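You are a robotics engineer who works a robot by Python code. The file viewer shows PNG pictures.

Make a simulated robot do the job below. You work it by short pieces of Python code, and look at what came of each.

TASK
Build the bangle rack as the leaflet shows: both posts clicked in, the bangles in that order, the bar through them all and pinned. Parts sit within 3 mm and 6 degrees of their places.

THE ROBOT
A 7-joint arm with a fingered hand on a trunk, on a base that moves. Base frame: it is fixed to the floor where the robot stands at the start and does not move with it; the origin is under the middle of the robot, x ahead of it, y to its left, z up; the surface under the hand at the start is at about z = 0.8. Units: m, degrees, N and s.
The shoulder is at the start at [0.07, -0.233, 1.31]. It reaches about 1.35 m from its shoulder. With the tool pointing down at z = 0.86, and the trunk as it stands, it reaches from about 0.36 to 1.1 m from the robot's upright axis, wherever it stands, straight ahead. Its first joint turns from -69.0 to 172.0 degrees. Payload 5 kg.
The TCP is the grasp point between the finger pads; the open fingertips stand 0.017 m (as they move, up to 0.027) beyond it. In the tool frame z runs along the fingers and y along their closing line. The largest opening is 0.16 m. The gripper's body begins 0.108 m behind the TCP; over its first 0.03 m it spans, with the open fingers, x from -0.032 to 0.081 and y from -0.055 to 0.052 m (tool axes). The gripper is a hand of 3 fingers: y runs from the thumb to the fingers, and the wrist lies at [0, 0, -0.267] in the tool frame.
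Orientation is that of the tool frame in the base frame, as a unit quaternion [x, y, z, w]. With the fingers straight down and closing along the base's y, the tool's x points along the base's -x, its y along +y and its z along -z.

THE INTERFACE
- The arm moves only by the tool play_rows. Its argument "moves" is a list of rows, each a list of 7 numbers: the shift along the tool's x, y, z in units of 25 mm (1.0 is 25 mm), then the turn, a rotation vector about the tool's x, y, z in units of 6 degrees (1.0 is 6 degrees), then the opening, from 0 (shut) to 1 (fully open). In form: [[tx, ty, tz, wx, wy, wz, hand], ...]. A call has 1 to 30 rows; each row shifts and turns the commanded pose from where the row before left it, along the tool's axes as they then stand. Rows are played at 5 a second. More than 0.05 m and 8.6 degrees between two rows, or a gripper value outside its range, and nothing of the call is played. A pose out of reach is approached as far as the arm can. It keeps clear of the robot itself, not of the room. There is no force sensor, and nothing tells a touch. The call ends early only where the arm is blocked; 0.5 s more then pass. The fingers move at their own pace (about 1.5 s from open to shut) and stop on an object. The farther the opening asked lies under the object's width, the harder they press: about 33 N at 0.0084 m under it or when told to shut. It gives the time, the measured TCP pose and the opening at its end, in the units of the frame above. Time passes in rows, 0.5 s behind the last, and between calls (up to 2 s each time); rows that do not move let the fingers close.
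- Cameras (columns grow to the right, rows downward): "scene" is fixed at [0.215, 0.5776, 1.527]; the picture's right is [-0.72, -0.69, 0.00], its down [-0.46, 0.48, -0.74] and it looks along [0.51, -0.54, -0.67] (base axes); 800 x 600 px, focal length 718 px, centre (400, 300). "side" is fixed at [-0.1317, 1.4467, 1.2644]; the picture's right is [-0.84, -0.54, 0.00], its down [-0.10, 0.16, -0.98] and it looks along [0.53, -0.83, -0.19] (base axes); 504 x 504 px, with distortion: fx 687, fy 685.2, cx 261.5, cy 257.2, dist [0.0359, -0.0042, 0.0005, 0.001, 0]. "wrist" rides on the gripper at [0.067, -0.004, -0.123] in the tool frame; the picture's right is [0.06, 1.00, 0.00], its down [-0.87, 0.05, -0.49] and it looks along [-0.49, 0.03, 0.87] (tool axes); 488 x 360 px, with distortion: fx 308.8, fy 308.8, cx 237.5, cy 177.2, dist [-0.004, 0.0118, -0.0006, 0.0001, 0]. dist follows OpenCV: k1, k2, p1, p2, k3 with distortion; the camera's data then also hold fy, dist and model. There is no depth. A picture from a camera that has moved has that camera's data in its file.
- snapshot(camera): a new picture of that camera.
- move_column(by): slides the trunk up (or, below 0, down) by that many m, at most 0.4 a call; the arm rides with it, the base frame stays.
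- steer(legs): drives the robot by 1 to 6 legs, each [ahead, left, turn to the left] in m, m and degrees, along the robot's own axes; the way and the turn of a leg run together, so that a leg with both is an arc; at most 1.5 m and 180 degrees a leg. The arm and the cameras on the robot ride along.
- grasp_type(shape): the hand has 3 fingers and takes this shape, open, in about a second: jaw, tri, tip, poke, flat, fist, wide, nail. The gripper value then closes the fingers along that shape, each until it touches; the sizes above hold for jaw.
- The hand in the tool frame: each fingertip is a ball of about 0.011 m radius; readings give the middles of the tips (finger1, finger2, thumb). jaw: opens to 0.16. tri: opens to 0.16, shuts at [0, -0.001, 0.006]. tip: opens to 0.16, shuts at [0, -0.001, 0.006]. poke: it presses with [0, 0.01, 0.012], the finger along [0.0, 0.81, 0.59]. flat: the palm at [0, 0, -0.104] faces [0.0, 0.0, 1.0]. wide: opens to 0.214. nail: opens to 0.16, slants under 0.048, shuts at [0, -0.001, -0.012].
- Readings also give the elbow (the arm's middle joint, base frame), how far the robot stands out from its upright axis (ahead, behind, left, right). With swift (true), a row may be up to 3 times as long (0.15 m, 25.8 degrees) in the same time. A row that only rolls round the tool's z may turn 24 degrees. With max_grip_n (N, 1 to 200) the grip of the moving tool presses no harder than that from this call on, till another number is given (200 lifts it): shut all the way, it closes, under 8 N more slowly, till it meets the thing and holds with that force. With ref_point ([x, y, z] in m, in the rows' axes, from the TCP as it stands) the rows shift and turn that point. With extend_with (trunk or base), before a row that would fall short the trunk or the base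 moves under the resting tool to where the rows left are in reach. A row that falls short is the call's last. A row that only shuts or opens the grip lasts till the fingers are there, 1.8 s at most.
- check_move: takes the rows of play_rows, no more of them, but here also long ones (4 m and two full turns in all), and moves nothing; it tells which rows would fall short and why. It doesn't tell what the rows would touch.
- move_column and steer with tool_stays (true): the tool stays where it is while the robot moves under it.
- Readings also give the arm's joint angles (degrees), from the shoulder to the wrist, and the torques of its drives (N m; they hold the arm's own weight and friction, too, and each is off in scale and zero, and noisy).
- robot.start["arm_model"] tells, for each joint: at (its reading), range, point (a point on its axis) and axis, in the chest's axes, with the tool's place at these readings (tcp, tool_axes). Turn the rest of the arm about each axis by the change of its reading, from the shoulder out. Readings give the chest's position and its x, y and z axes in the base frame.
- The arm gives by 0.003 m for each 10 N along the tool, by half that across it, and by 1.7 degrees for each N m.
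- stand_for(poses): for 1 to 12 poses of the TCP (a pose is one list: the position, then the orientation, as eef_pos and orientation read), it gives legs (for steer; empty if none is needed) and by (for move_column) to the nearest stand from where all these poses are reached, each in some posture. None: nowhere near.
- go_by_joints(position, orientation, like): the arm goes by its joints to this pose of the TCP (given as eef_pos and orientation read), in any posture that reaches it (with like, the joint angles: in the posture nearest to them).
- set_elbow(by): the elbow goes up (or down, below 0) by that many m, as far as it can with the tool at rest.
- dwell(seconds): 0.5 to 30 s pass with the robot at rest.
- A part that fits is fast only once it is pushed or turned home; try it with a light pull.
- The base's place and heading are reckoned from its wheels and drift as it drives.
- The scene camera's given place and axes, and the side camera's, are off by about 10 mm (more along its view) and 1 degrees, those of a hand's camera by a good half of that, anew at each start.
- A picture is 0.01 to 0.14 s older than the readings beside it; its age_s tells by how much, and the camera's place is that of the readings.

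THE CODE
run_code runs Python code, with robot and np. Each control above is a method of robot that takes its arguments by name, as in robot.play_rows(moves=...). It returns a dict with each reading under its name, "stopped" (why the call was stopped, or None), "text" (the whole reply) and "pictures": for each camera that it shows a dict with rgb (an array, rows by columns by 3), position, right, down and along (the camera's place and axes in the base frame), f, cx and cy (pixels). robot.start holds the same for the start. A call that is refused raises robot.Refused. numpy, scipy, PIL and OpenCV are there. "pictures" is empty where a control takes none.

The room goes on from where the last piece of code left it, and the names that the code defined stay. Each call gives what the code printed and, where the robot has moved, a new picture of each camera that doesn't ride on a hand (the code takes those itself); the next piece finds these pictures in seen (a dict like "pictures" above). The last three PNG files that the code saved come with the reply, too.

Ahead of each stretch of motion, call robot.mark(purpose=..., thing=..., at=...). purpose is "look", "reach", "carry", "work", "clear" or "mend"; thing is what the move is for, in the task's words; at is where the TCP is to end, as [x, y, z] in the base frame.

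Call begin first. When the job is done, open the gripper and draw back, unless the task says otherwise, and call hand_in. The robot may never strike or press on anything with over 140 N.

Request:
begin()

```text
The code runs in /workdir/runs/start0.
time: 0.0
eef_pos: [0.6823, 0.1234, 1.0713]
orientation: [0.0, 1.0, 0.001, -0.001]
gripper_width: 0.1597
shape: jaw
fingertips: [[0.0158, 0.0898, 0.0071], [-0.0161, 0.0896, 0.0071], [0.0003, -0.0915, 0.0046]]
joint angles: [117.5, 8.2, -110.0, 102.8, -68.6, 22.9, 94.1]
joint torques: [52.93, 7.4, 20.09, -9.4, -0.43, 0.41, -0.2]
elbow: [0.5737, -0.2806, 1.5601]
trunk travel left (down, up): [-0.7, 0.24]
robot x, y, heading: [-0.0012, 0.0024, 0.0]
stands out: [0.735, 0.28, 0.28, 0.361]
chest position: [0.0074, -0.0021, 1.3097]
chest axes: [[1.0, 0.0, -0.0048], [0.0, 1.0, 0.0016], [0.0048, -0.0016, 1.0]]
at 0 s; pictures: scene, side
```

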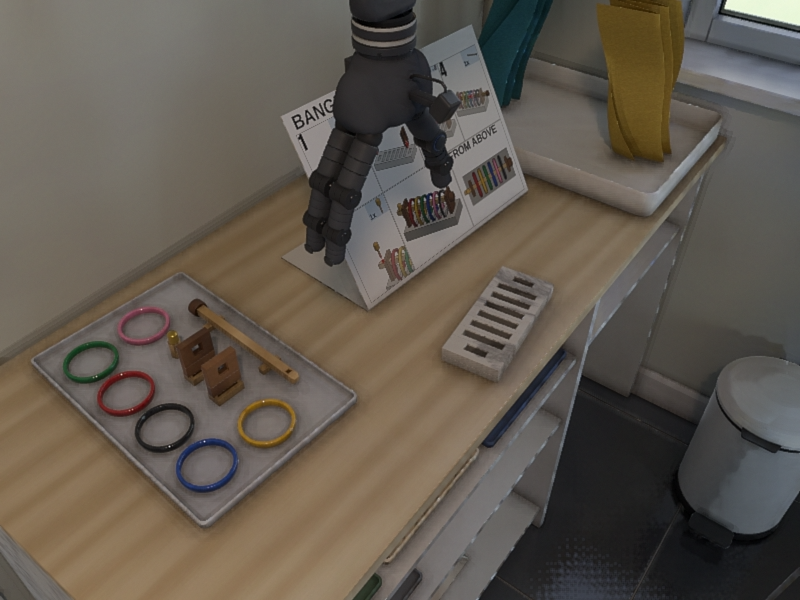

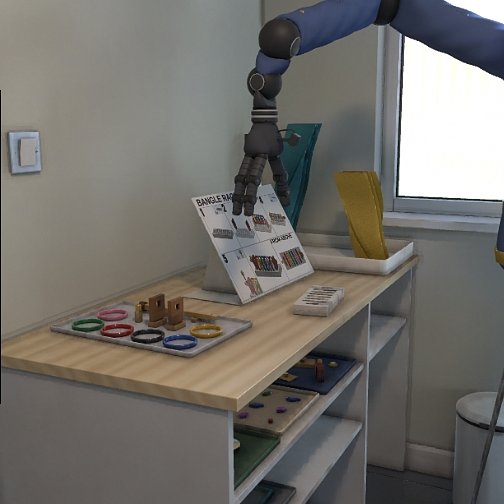

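```python
from PIL import Image
import cv2, os
print(robot.start.keys())
for k,v in robot.start.items():
    if k not in('pictures','text'): print(k,v)
w=robot.snapshot(camera='wrist')
print(w.keys())
p=w['pictures']['wrist']
print({k:v for k,v in p.items() if k!='rgb'})
def up(rgb,name,box=None,s=3):
    im=Image.fromarray(np.asarray(rgb).astype(np.uint8))
    if box: im=im.crop(box)
    im=im.resize((int(im.width*s),int(im.height*s)),Image.BICUBIC)
    im.save(name)
up(p['rgb'],'w0.png',s=2.5)
S0=robot.start['pictures']['scene']
print({k:v for k,v in S0.items() if k!='rgb'})
up(S0['rgb'],'s0a.png',(270,10,570,400),3)
up(S0['rgb'],'s0b.png',(20,260,370,530),4)
```

```text
dict_keys(['stopped', 'text', 'time', 'eef_pos', 'orientation', 'gripper_width', 'shape', 'fingertips', 'joint angles', 'joint torques', 'elbow', 'trunk travel left (down, up)', 'robot x, y, heading', 'stands out', 'chest position', 'chest axes', 'pictures', 'arm_model'])
stopped None
time 0.0
eef_pos [0.6823, 0.1234, 1.0713]
orientation [0.0, 1.0, 0.001, -0.001]
gripper_width 0.1597
shape jaw
fingertips [[0.0158, 0.0898, 0.0071], [-0.0161, 0.0896, 0.0071], [0.0003, -0.0915, 0.0046]]
joint angles [117.5, 8.2, -110.0, 102.8, -68.6, 22.9, 94.1]
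joint torques [52.93, 7.4, 20.09, -9.4, -0.43, 0.41, -0.2]
elbow [0.5737, -0.2806, 1.5601]
trunk travel left (down, up) [-0.7, 0.24]
robot x, y, heading [-0.0012, 0.0024, 0.0]
stands out [0.735, 0.28, 0.28, 0.361]
chest position [0.0074, -0.0021, 1.3097]
chest axes [[1.0, 0.0, -0.0048], [0.0, 1.0, 0.0016], [0.0048, -0.0016, 1.0]]
arm_model {'at': [117.52, 8.25, -110.05, 102.83, -68.55, 22.87, 94.13], 'range': [[-66.0, 170.0], [-23.0, 147.0], [-147.0, 147.0], [2.0, 144.0], [-84.0, 84.0], [-115.0, 115.0], [-172.0, 172.0]], 'point': [[0.0638, -0.1431, 0.0011], [0.0638, -0.2311, 0.0012], [0.2113, -0.2551, 0.079], [0.566, -0.2762, 0.2514], [0.6334, 0.1241, 0.1228], [0.6707, 0.1266, 0.0363], [0.6712, 0.1264, -0.0187]], 'axis': [[0.0, -1.0, 0.0016], [0.4662, -0.0014, -0.8847], [0.8755, -0.1427, 0.4616], [-0.3945, 0.3406, 0.8535], [0.9156, 0.0672, 0.3964], [-0.0719, 0.9974, -0.0029], [0.0086, -0.0023, -1.0]], 'slides': [False, False, False, False, False, False, False], 'tcp': [0.673, 0.126, -0.2304], 'tool_axes': [[-1.0, 0.0, -0.0086], [0.0, 1.0, -0.0023], [0.0086, -0.0023, -1.0]]}
dict_keys(['stopped', 'text', 'taken', 'pictures'])
{'position': array([0.6166, 0.1184, 1.1961]), 'right': array([-0.0634,  0.998 ,  0.002 ]), 'down': array([0.8701, 0.0543, 0.49  ]), 'along': array([ 0.4889,  0.0327, -0.8717]), 'f': 308.8, 'cx': 237.5, 'cy': 177.2, 'fy': 308.8, 'dist': array([-0.004 ,  0.0118, -0.0006,  0.0001,  0.    ]), 'model': 'radial', 'age_s': 0.047}
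{'position': array([0.215 , 0.5776, 1.527 ]), 'right': array([-0.7243, -0.6895,  0.    ]), 'down': array([-0.4602,  0.4834, -0.7447]), 'along': array([ 0.5135, -0.5394, -0.6674]), 'f': 717.8, 'cx': 400.0, 'cy': 300.0, 'age_s': 0.101}
at 0 s; pictures: w0.png, s0a.png, s0b.png
```

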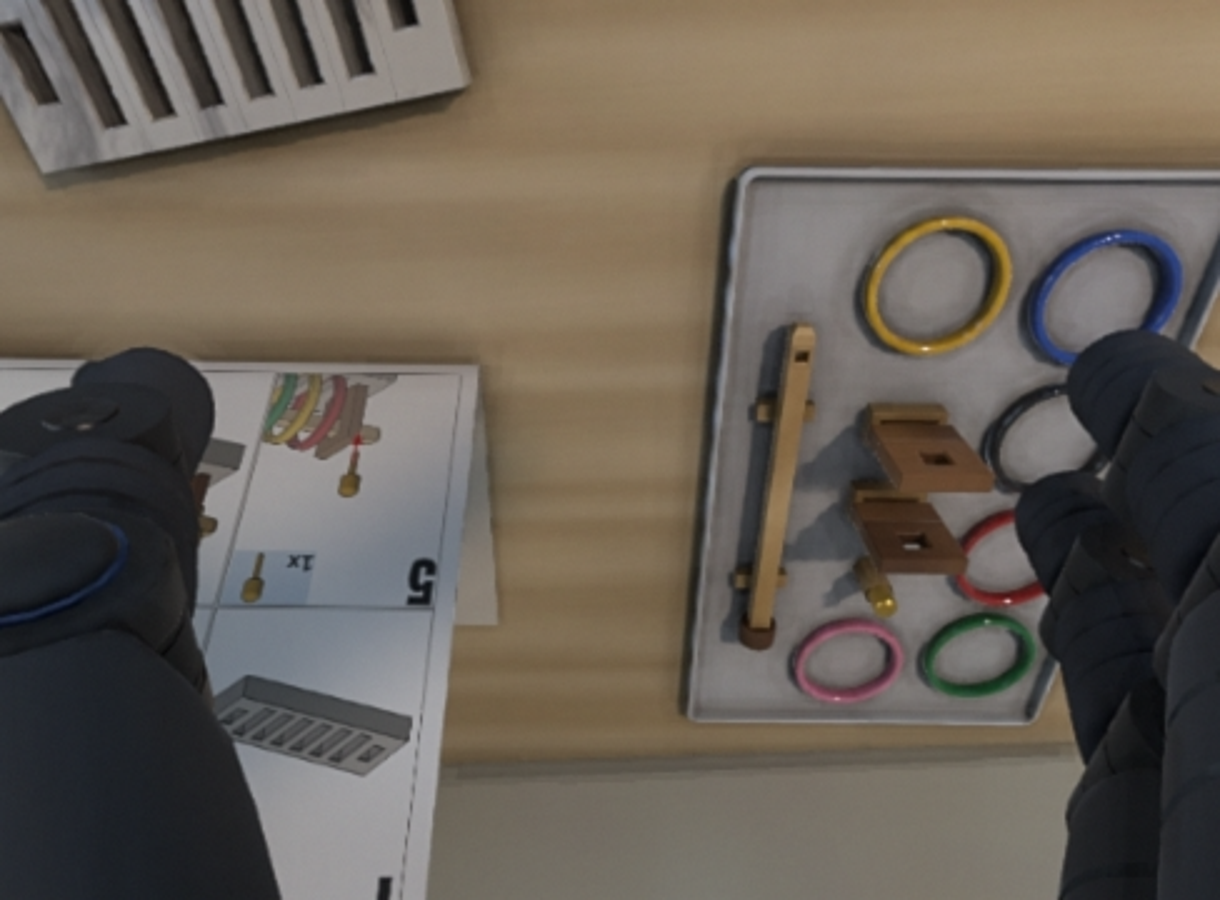

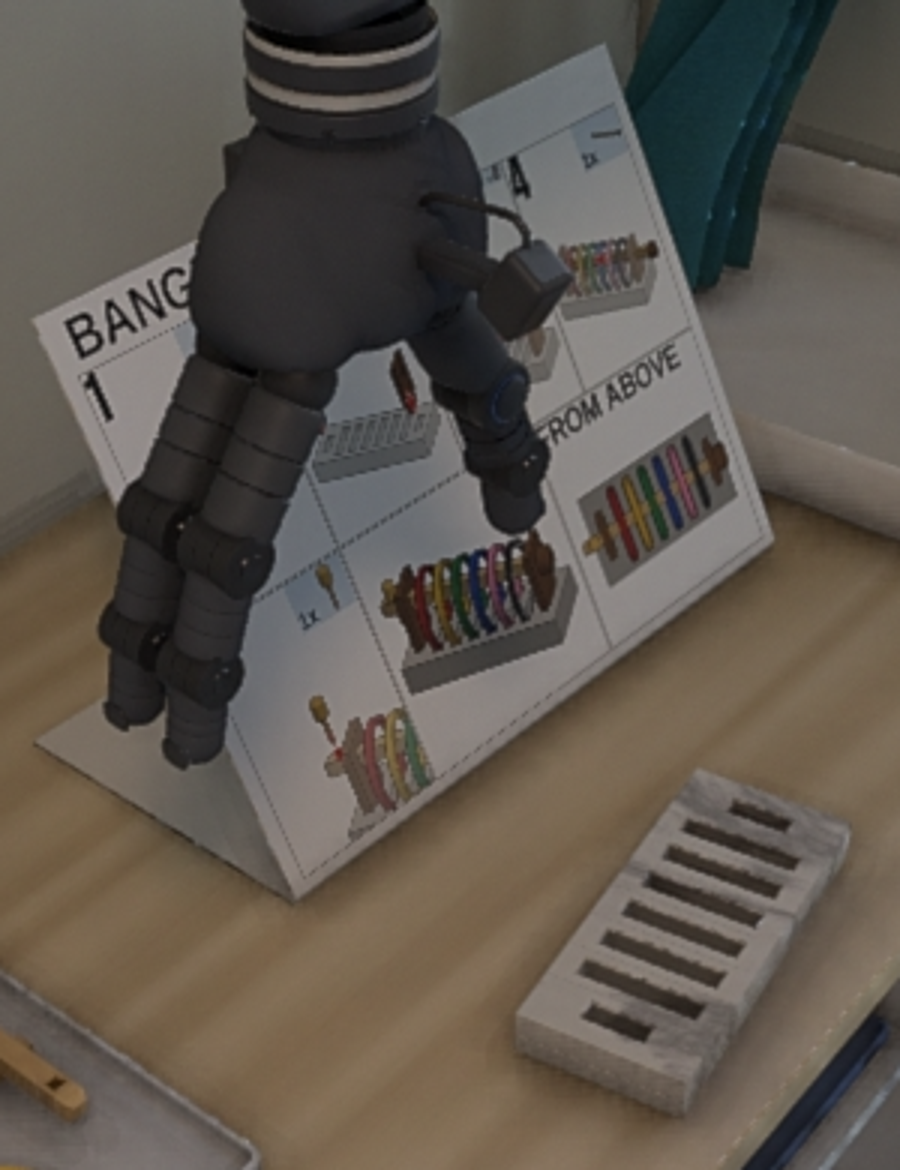

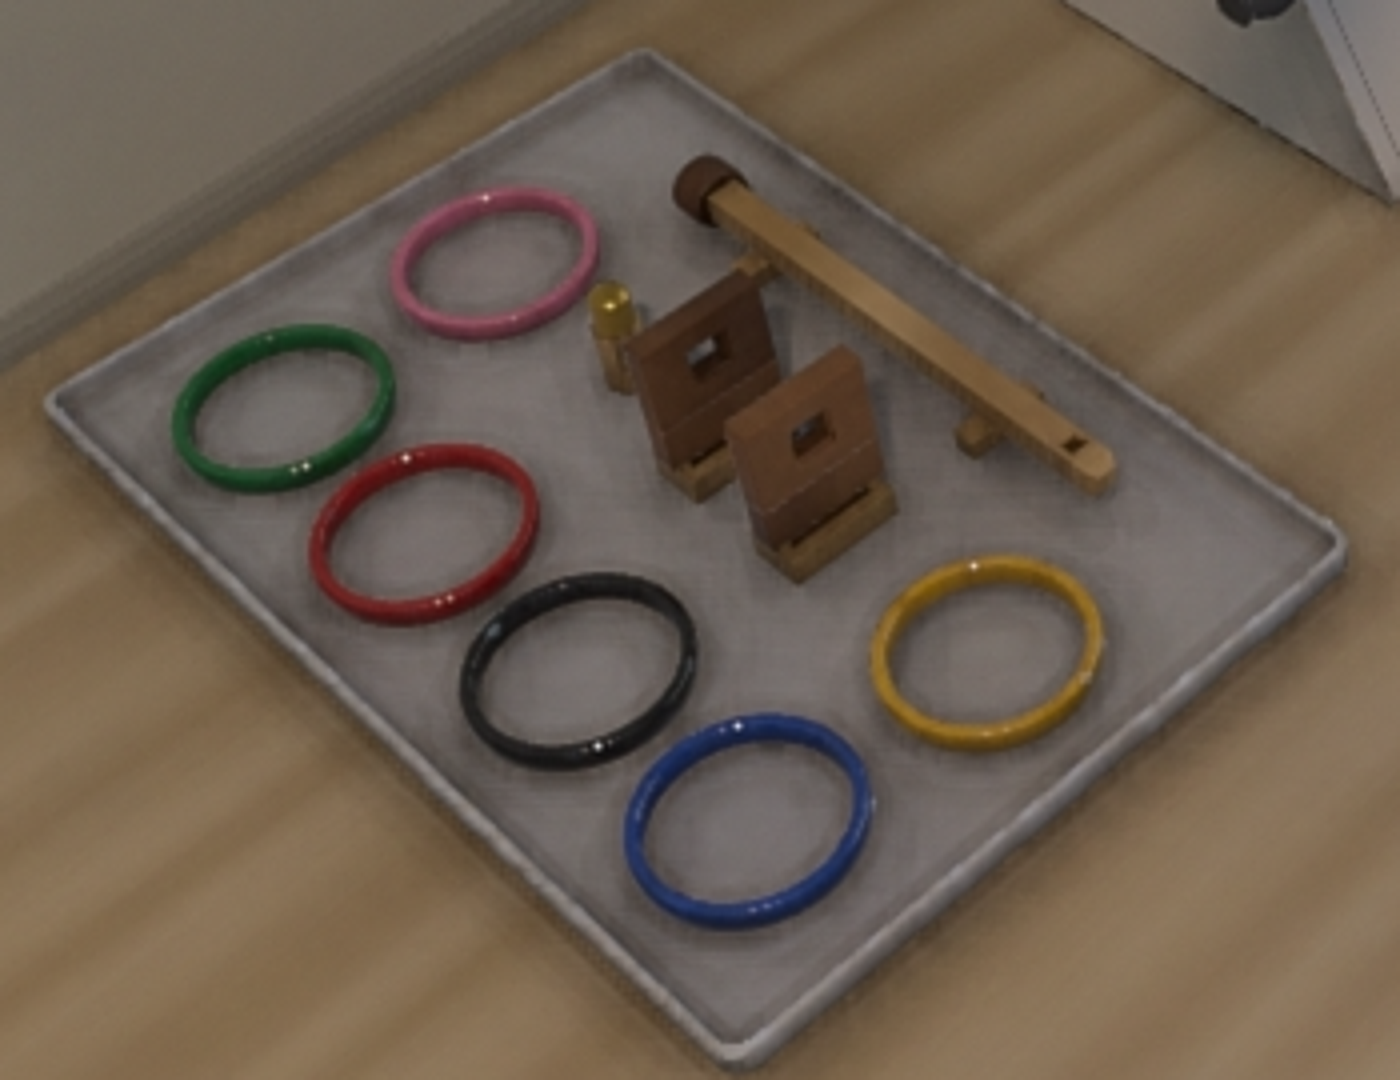

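```python
D0=robot.start['pictures']['side']
print({k:v for k,v in D0.items() if k!='rgb'})
up(D0['rgb'],'d0a.png',(180,170,360,330),7)
W0=p
def ray(c,u,v):
    K=np.array([[c['f'],0,c['cx']],[0,c.get('fy',c['f']),c['cy']],[0,0,1.]])
    d=np.array(c.get('dist',np.zeros(5)),float)
    xy=cv2.undistortPoints(np.array([[[u,v]]],float),K,d)[0,0]
    r=np.array(c['right'])*xy[0]+np.array(c['down'])*xy[1]+np.array(c['along'])
    return np.array(c['position'],float),r/np.linalg.norm(r)
def onz(c,u,v,z):
    o,r=ray(c,u,v); return o+r*(z-o[2])/r[2]
def proj(c,P):
    P=np.atleast_2d(P)-np.array(c['position'])
    X=np.stack([P@c['right'],P@c['down'],P@c['along']],1)
    K=np.array([[c['f'],0,c['cx']],[0,c.get('fy',c['f']),c['cy']],[0,0,1.]])
    d=np.array(c.get('dist',np.zeros(5)),float)
    return cv2.projectPoints(X.reshape(-1,1,3).astype(float),np.zeros(3),np.zeros(3),K,d)[0].reshape(-1,2)
def tri(*obs):
    A=np.zeros((3,3));b=np.zeros(3);L=[]
    for c,u,v in obs:
        o,r=ray(c,u,v);M=np.eye(3)-np.outer(r,r);A+=M;b+=M@o;L.append((o,M))
    X=np.linalg.solve(A,b)
    return X,[round(float(np.linalg.norm(M@(X-o))),4) for o,M in L]
def rect(rgb,quad,name,W=1400,H=1000):
    M=cv2.getPerspectiveTransform(np.float32(quad),np.float32([[0,0],[W,0],[W,H],[0,H]]))
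    o=cv2.warpPerspective(np.asarray(rgb).astype(np.uint8),M,(W,H),flags=cv2.INTER_CUBIC)
    o=np.clip(o.astype(float)*1.5,0,255).astype(np.uint8)
    Image.fromarray(o).save(name)
rect(S0['rgb'],[(281,116),(471,24),(528,190),(368,310)],'lf.png')
rect(D0['rgb'],[(191,198),(271,184),(314,271),(243,304)],'lf2.png')
```

```text
{'position': array([-0.1317,  1.4467,  1.2644]), 'right': array([-0.8434, -0.5373,  0.    ]), 'down': array([-0.1044,  0.1639, -0.9809]), 'along': array([ 0.5271, -0.8273, -0.1943]), 'f': 687.0, 'cx': 261.5, 'cy': 257.2, 'fy': 685.2, 'dist': array([ 0.0359, -0.0042,  0.0005,  0.001 ,  0.    ]), 'model': 'radial', 'age_s': 0.062}
at 0 s; pictures: d0a.png, lf.png, lf2.png
```

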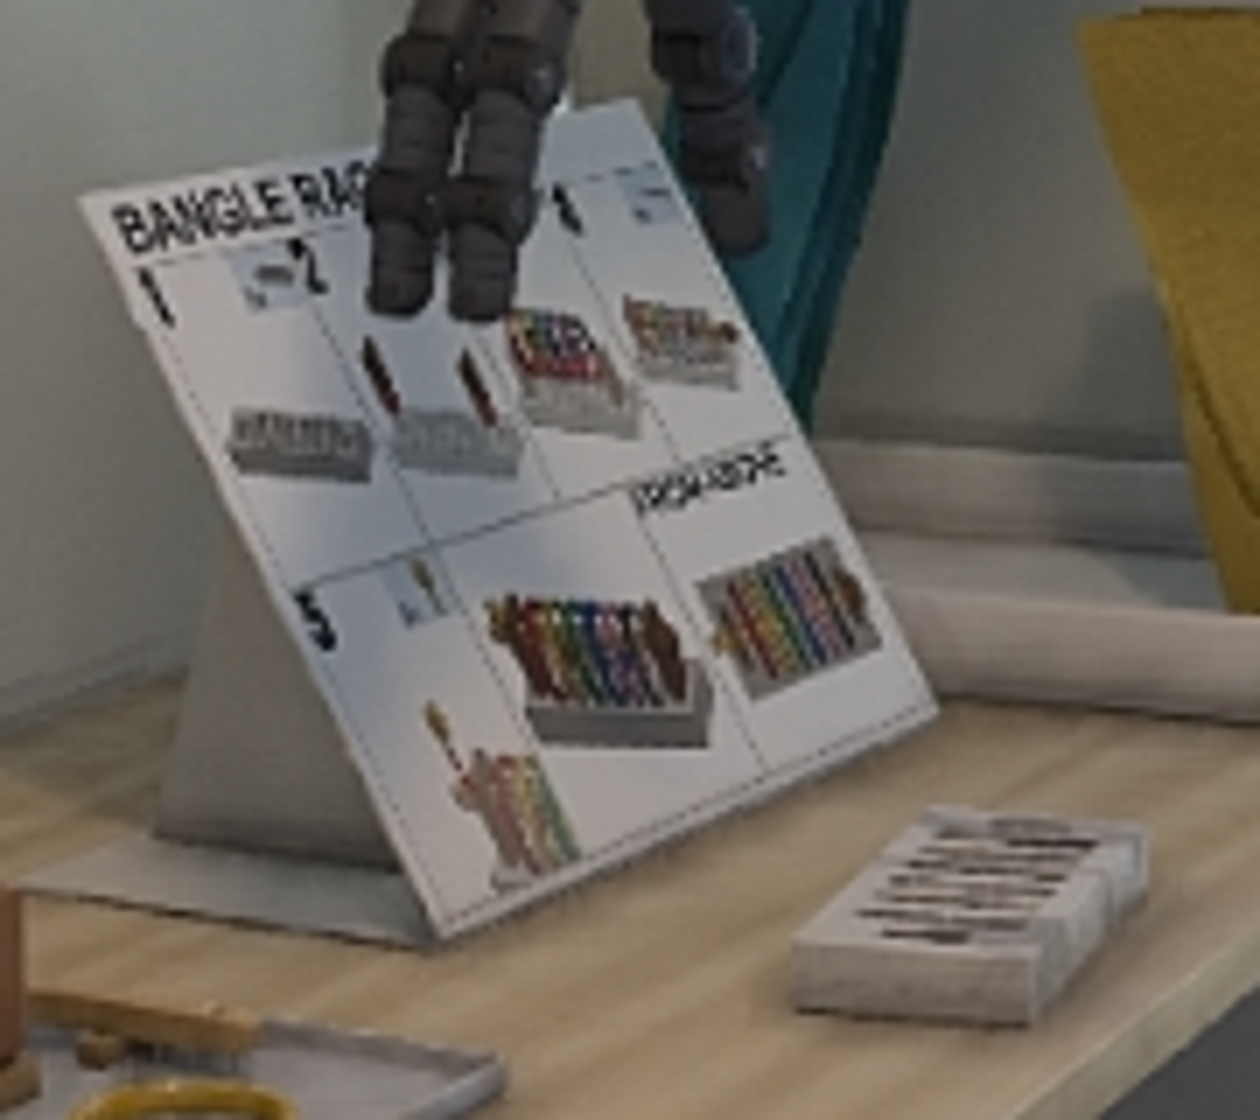

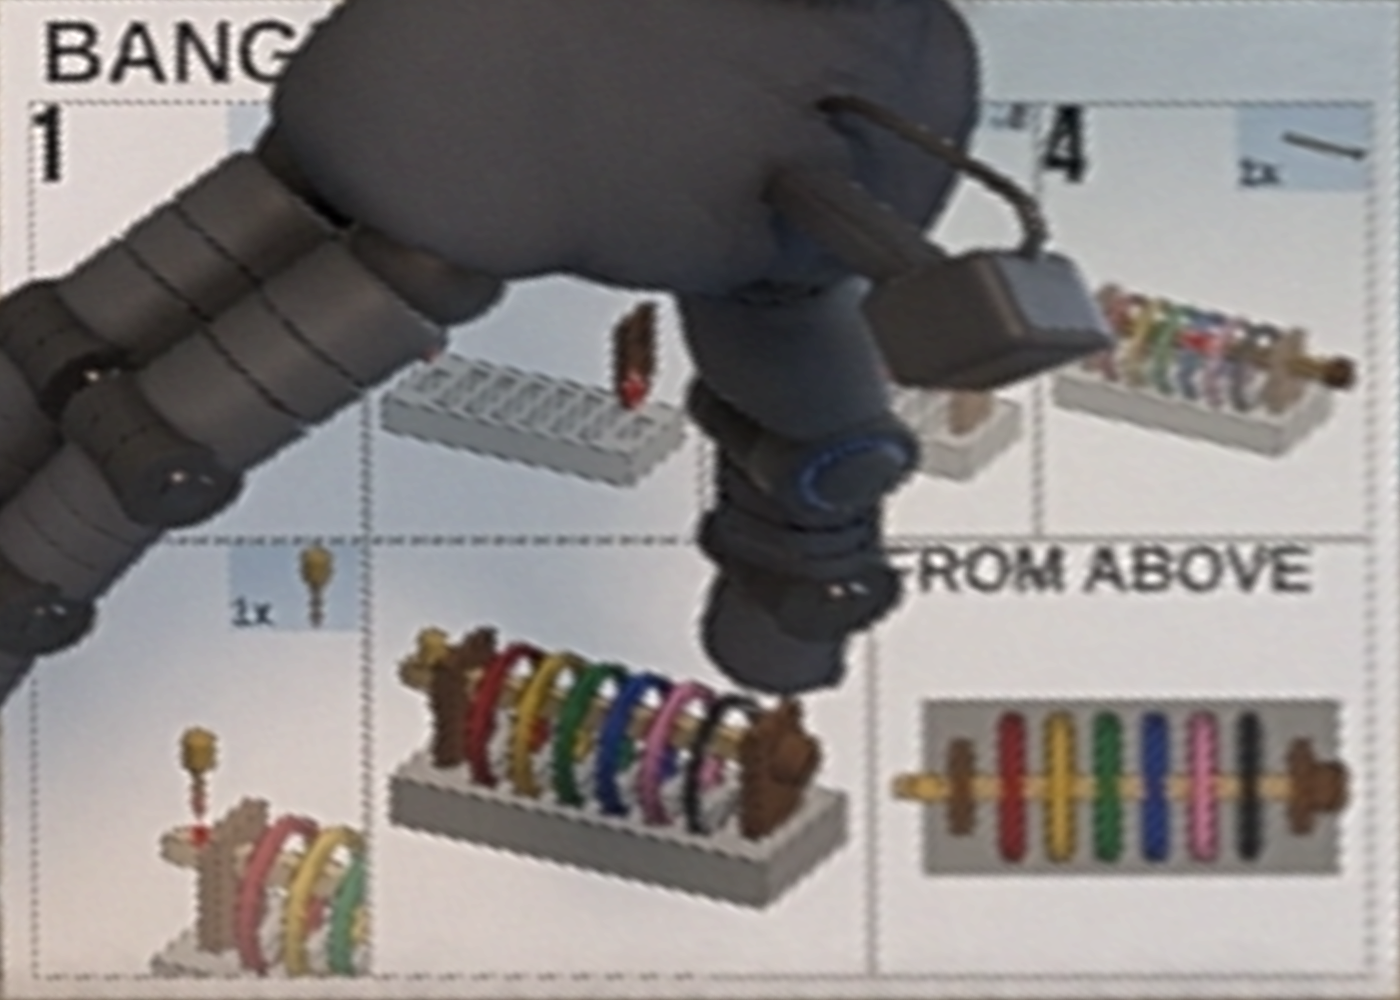

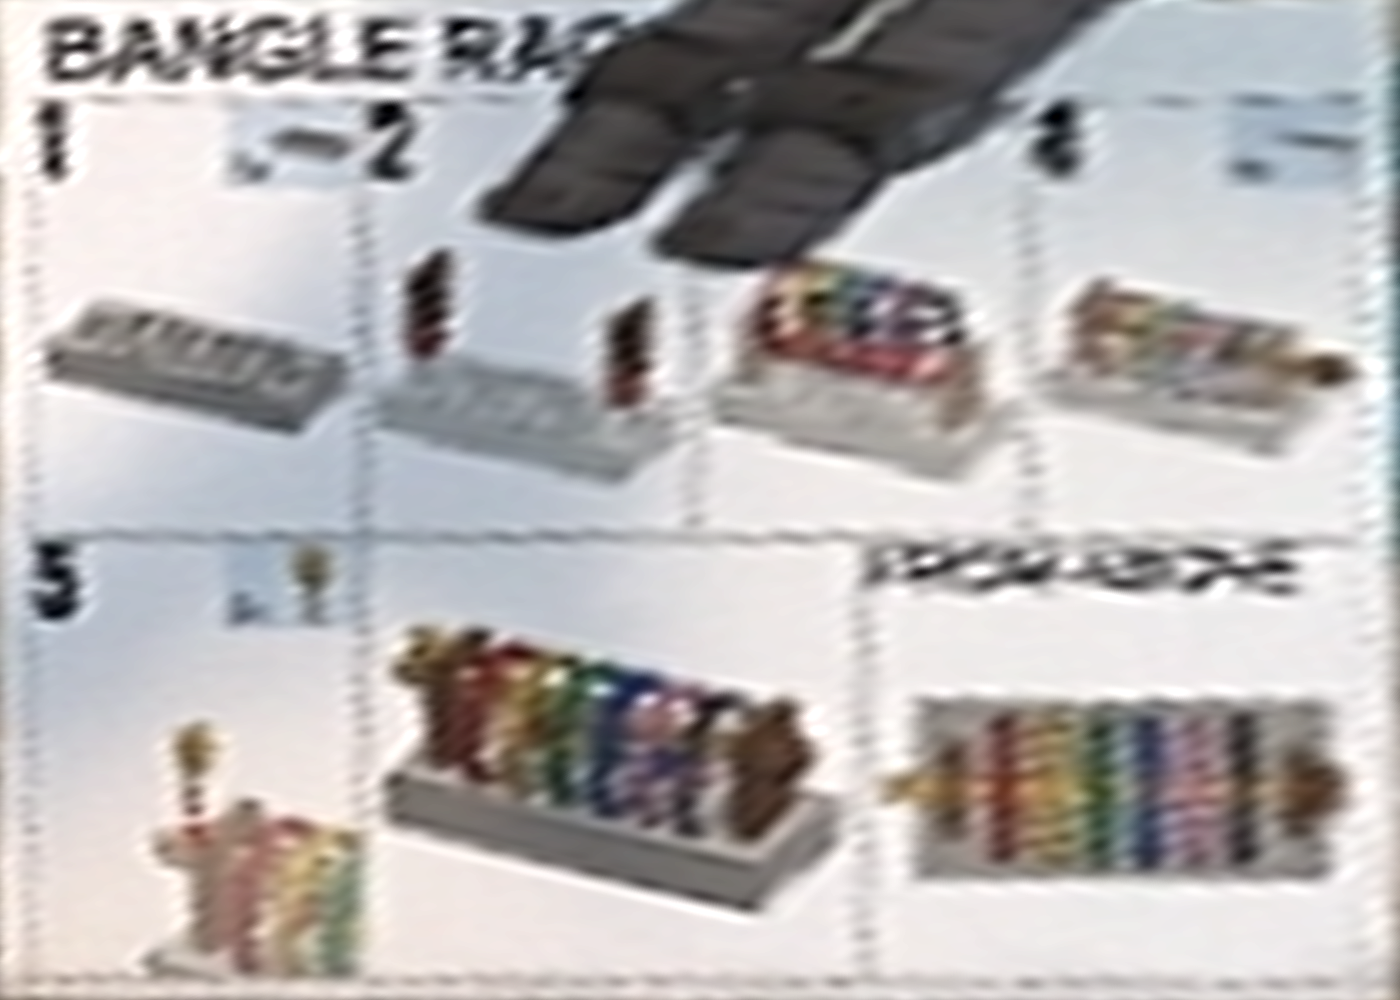

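```python
from PIL import ImageDraw
def grid(rgb,name,box,s,step=10,gain=1.4,pts=None,lines=None):
    a=np.clip(np.asarray(rgb).astype(float)*gain,0,255).astype(np.uint8)
    im=Image.fromarray(a).crop(box)
    im=im.resize((int(im.width*s),int(im.height*s)),Image.BICUBIC)
    d=ImageDraw.Draw(im)
    T=lambda u,v:((u-box[0]+.5)*s,(v-box[1]+.5)*s)
    if step:
        for u in range((box[0]//step+1)*step,box[2],step):
            x=T(u,0)[0]; d.line([(x,0),(x,8)],fill=(255,255,0)); d.text((x+2,8),str(u),fill=(255,255,0))
        for v in range((box[1]//step+1)*step,box[3],step):
            y=T(0,v)[1]; d.line([(0,y),(8,y)],fill=(255,255,0)); d.text((10,y-5),str(v),fill=(255,255,0))
        for u in range((box[0]//step+1)*step,box[2],step):
            for v in range((box[1]//step+1)*step,box[3],step):
                x,y=T(u,v); d.ellipse([x-1,y-1,x+1,y+1],fill=(0,255,255))
    if pts is not None:
        for u,v in pts:
            x,y=T(u,v); d.ellipse([x-2,y-2,x+2,y+2],fill=(255,0,255))
    if lines is not None:
        for L in lines:
            d.line([T(*q) for q in L],fill=(0,255,0),width=1)
    im.save(name)
grid(S0['rgb'],'a.png',(430,255,565,390),9)
grid(W0['rgb'],'b.png',(0,0,200,90),7)
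grid(W0['rgb'],'c.png',(270,110,420,290),7)
```

```text
at 0 s; pictures: a.png, b.png, c.png
```

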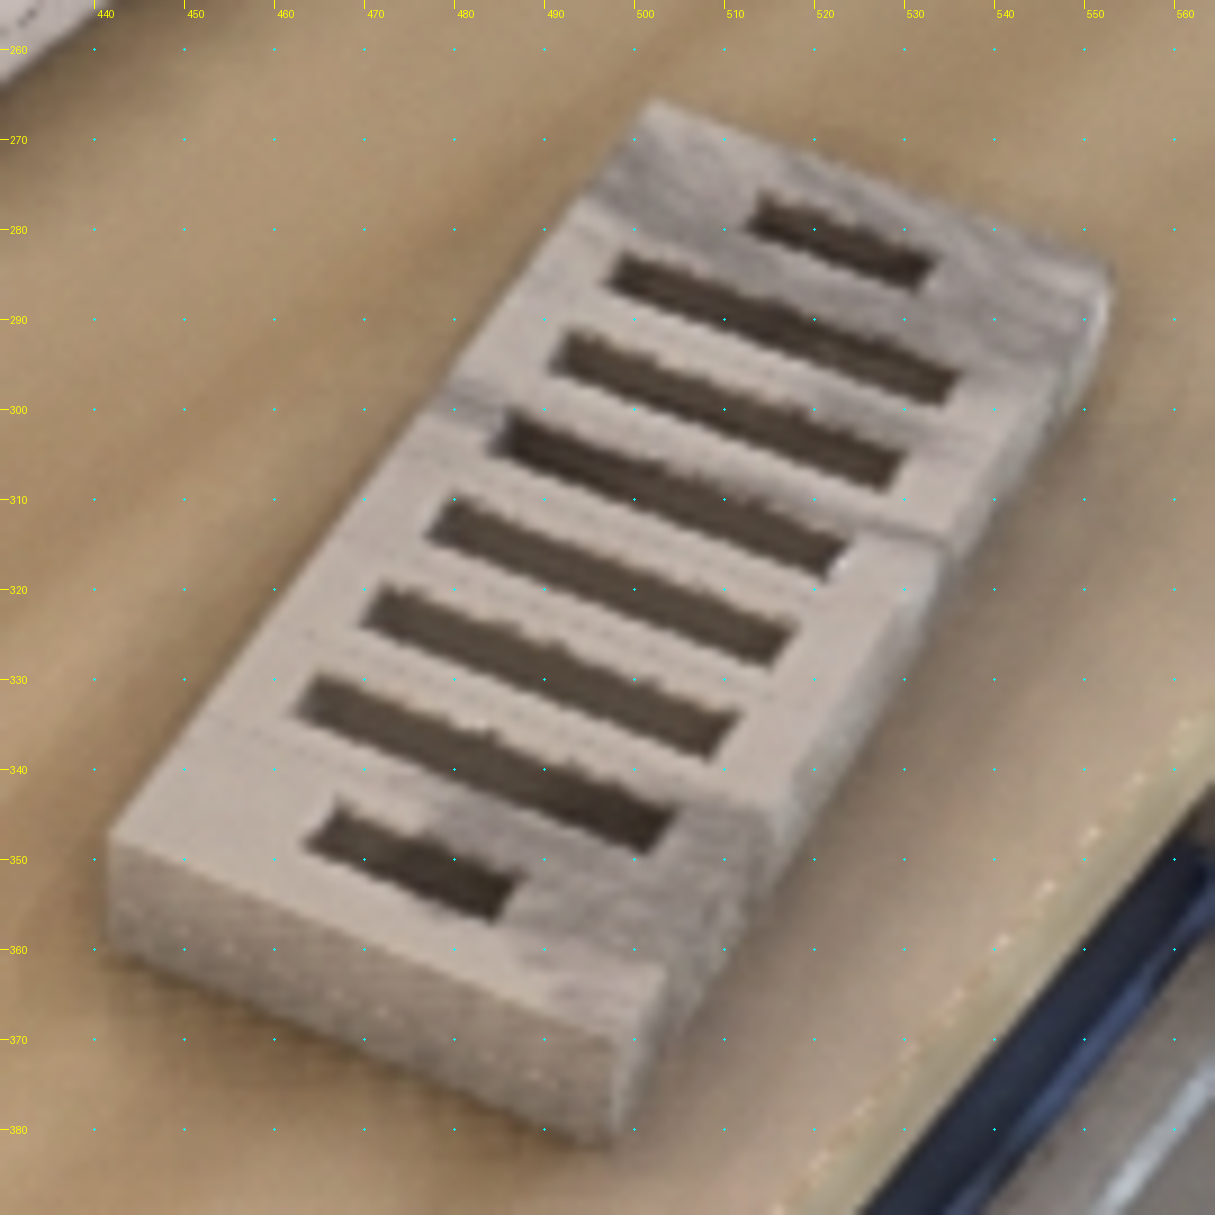

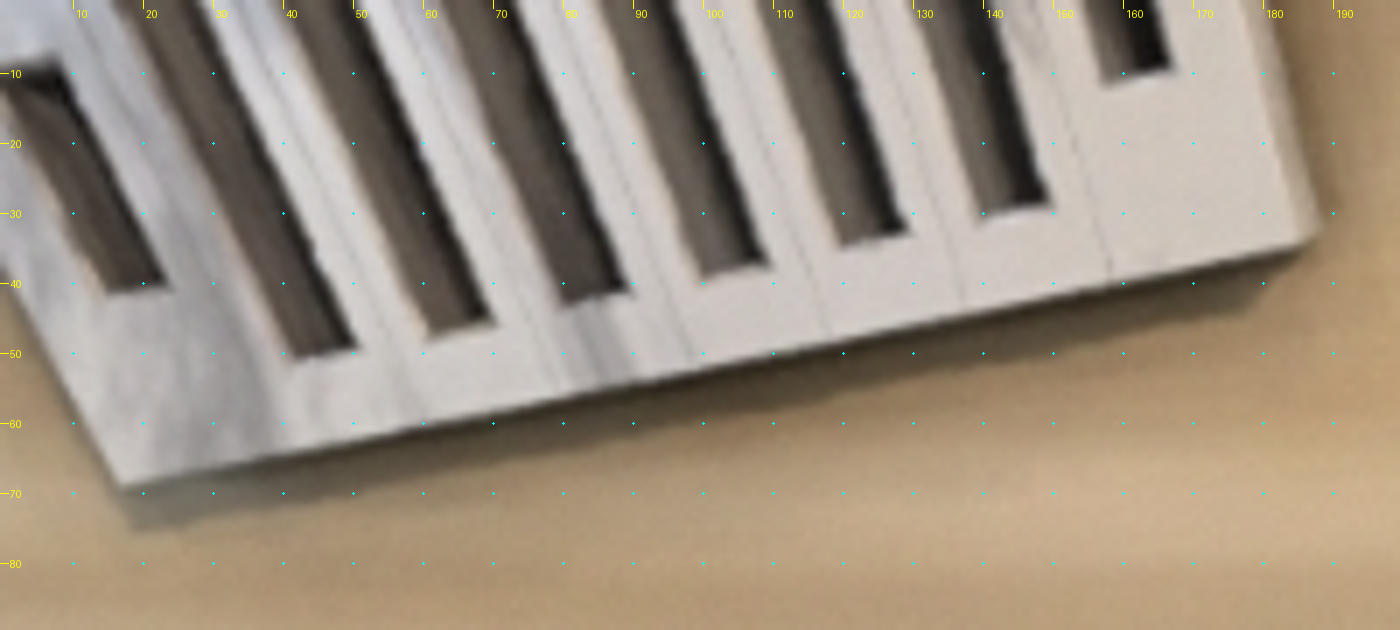

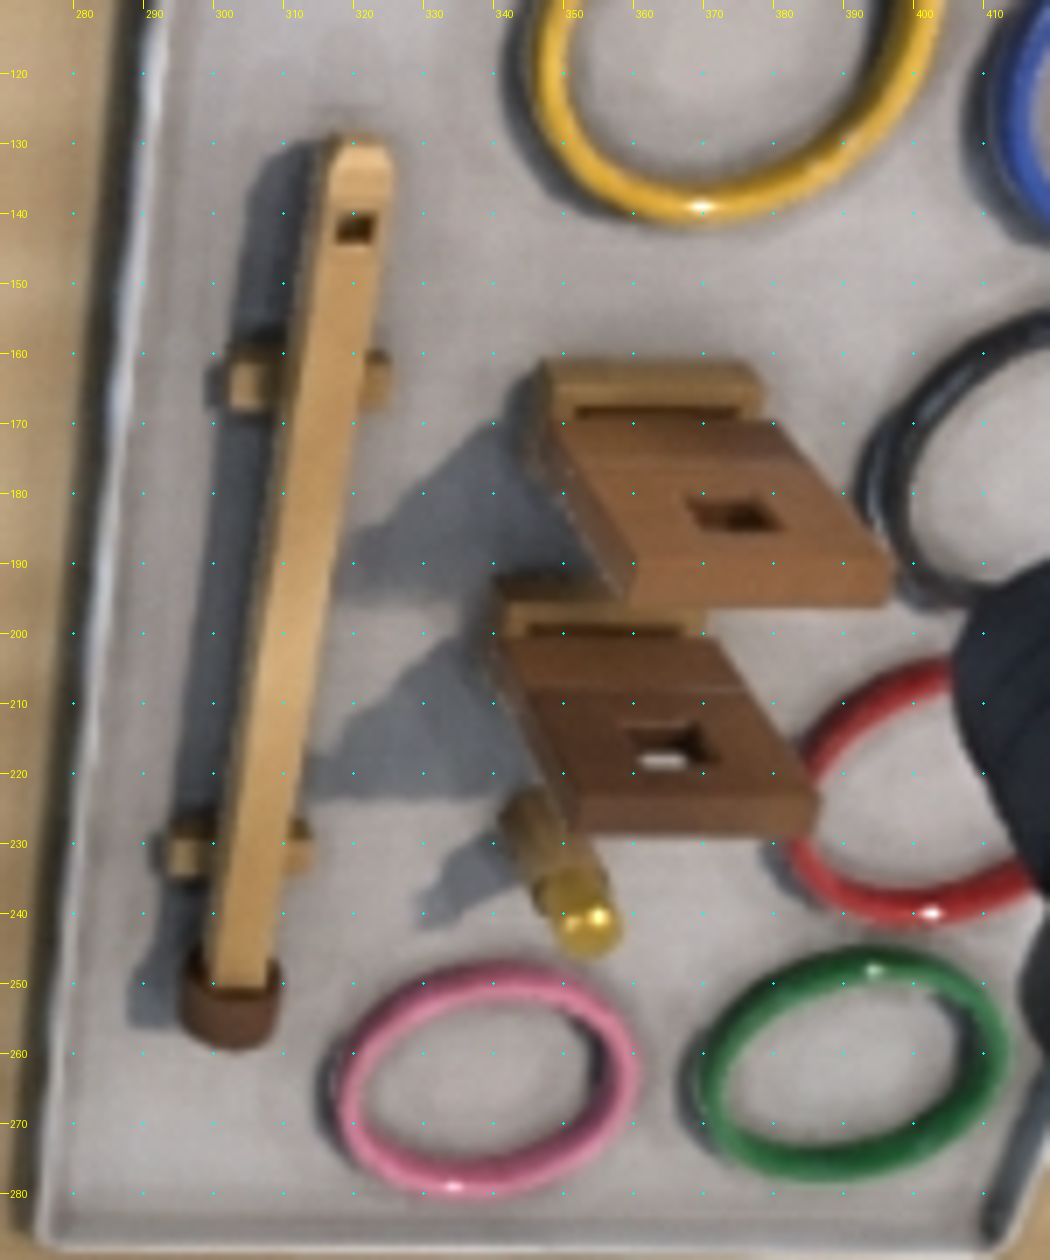

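```python
grid(S0['rgb'],'a.png',(155,285,310,415),9)
grid(D0['rgb'],'b.png',(40,280,260,365),7)
grid(D0['rgb'],'c.png',(280,270,360,330),14)
```

```text
at 0 s; pictures: a.png, b.png, c.png
```

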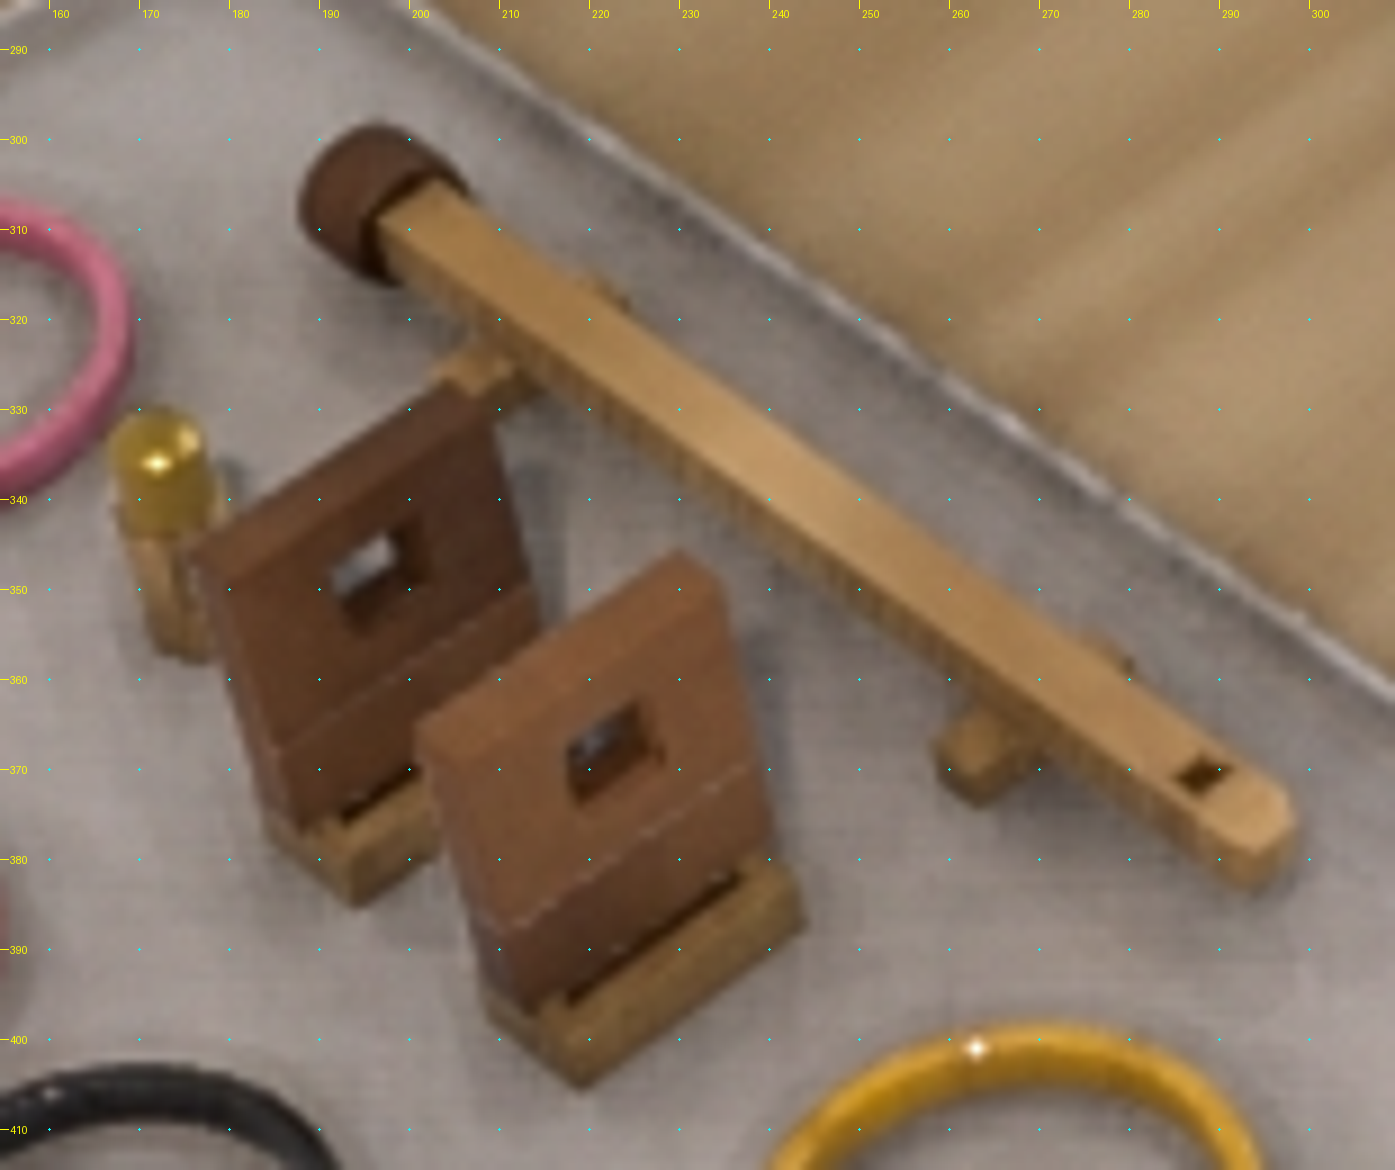

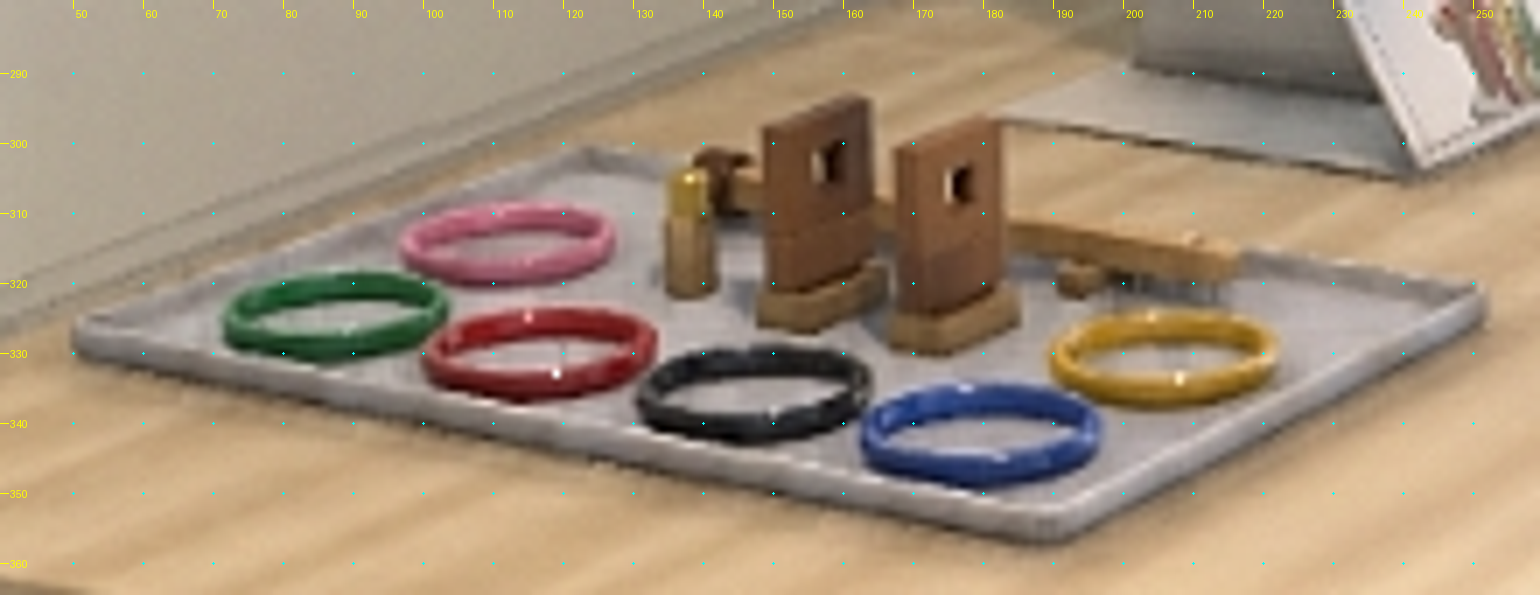

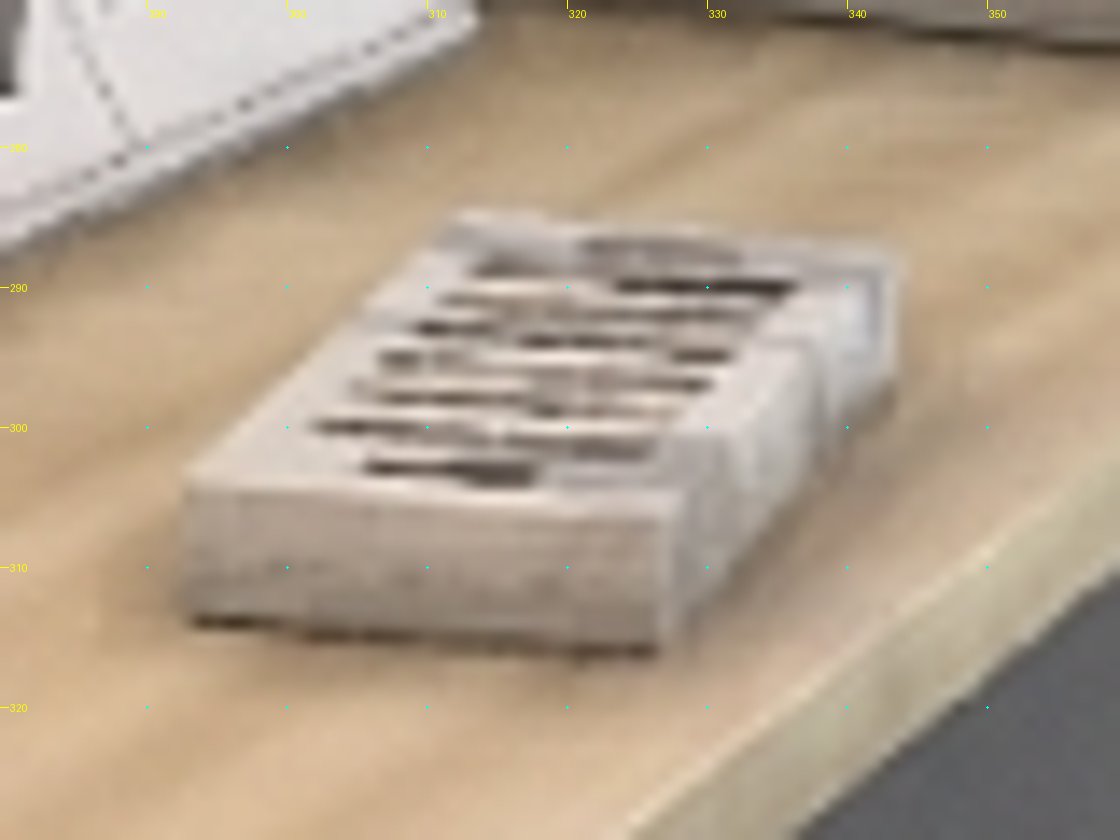

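```python
from scipy.spatial.transform import Rotation as Rot
st=robot.start
R0=Rot.from_quat(st['orientation']).as_matrix();P0=np.array(st['eef_pos'])
tips=np.array([P0+R0@np.array(t) for t in st['fingertips']])
grid(S0['rgb'],'a.png',(290,90,470,280),7,gain=2.2,pts=proj(S0,tips))
grid(D0['rgb'],'b.png',(220,100,320,230),9,gain=2.2,pts=proj(D0,tips))
grid(W0['rgb'],'c.png',(0,0,488,360),3,step=20,gain=2,pts=proj(W0,tips))
```

```text
at 0 s; pictures: a.png, b.png, c.png
```

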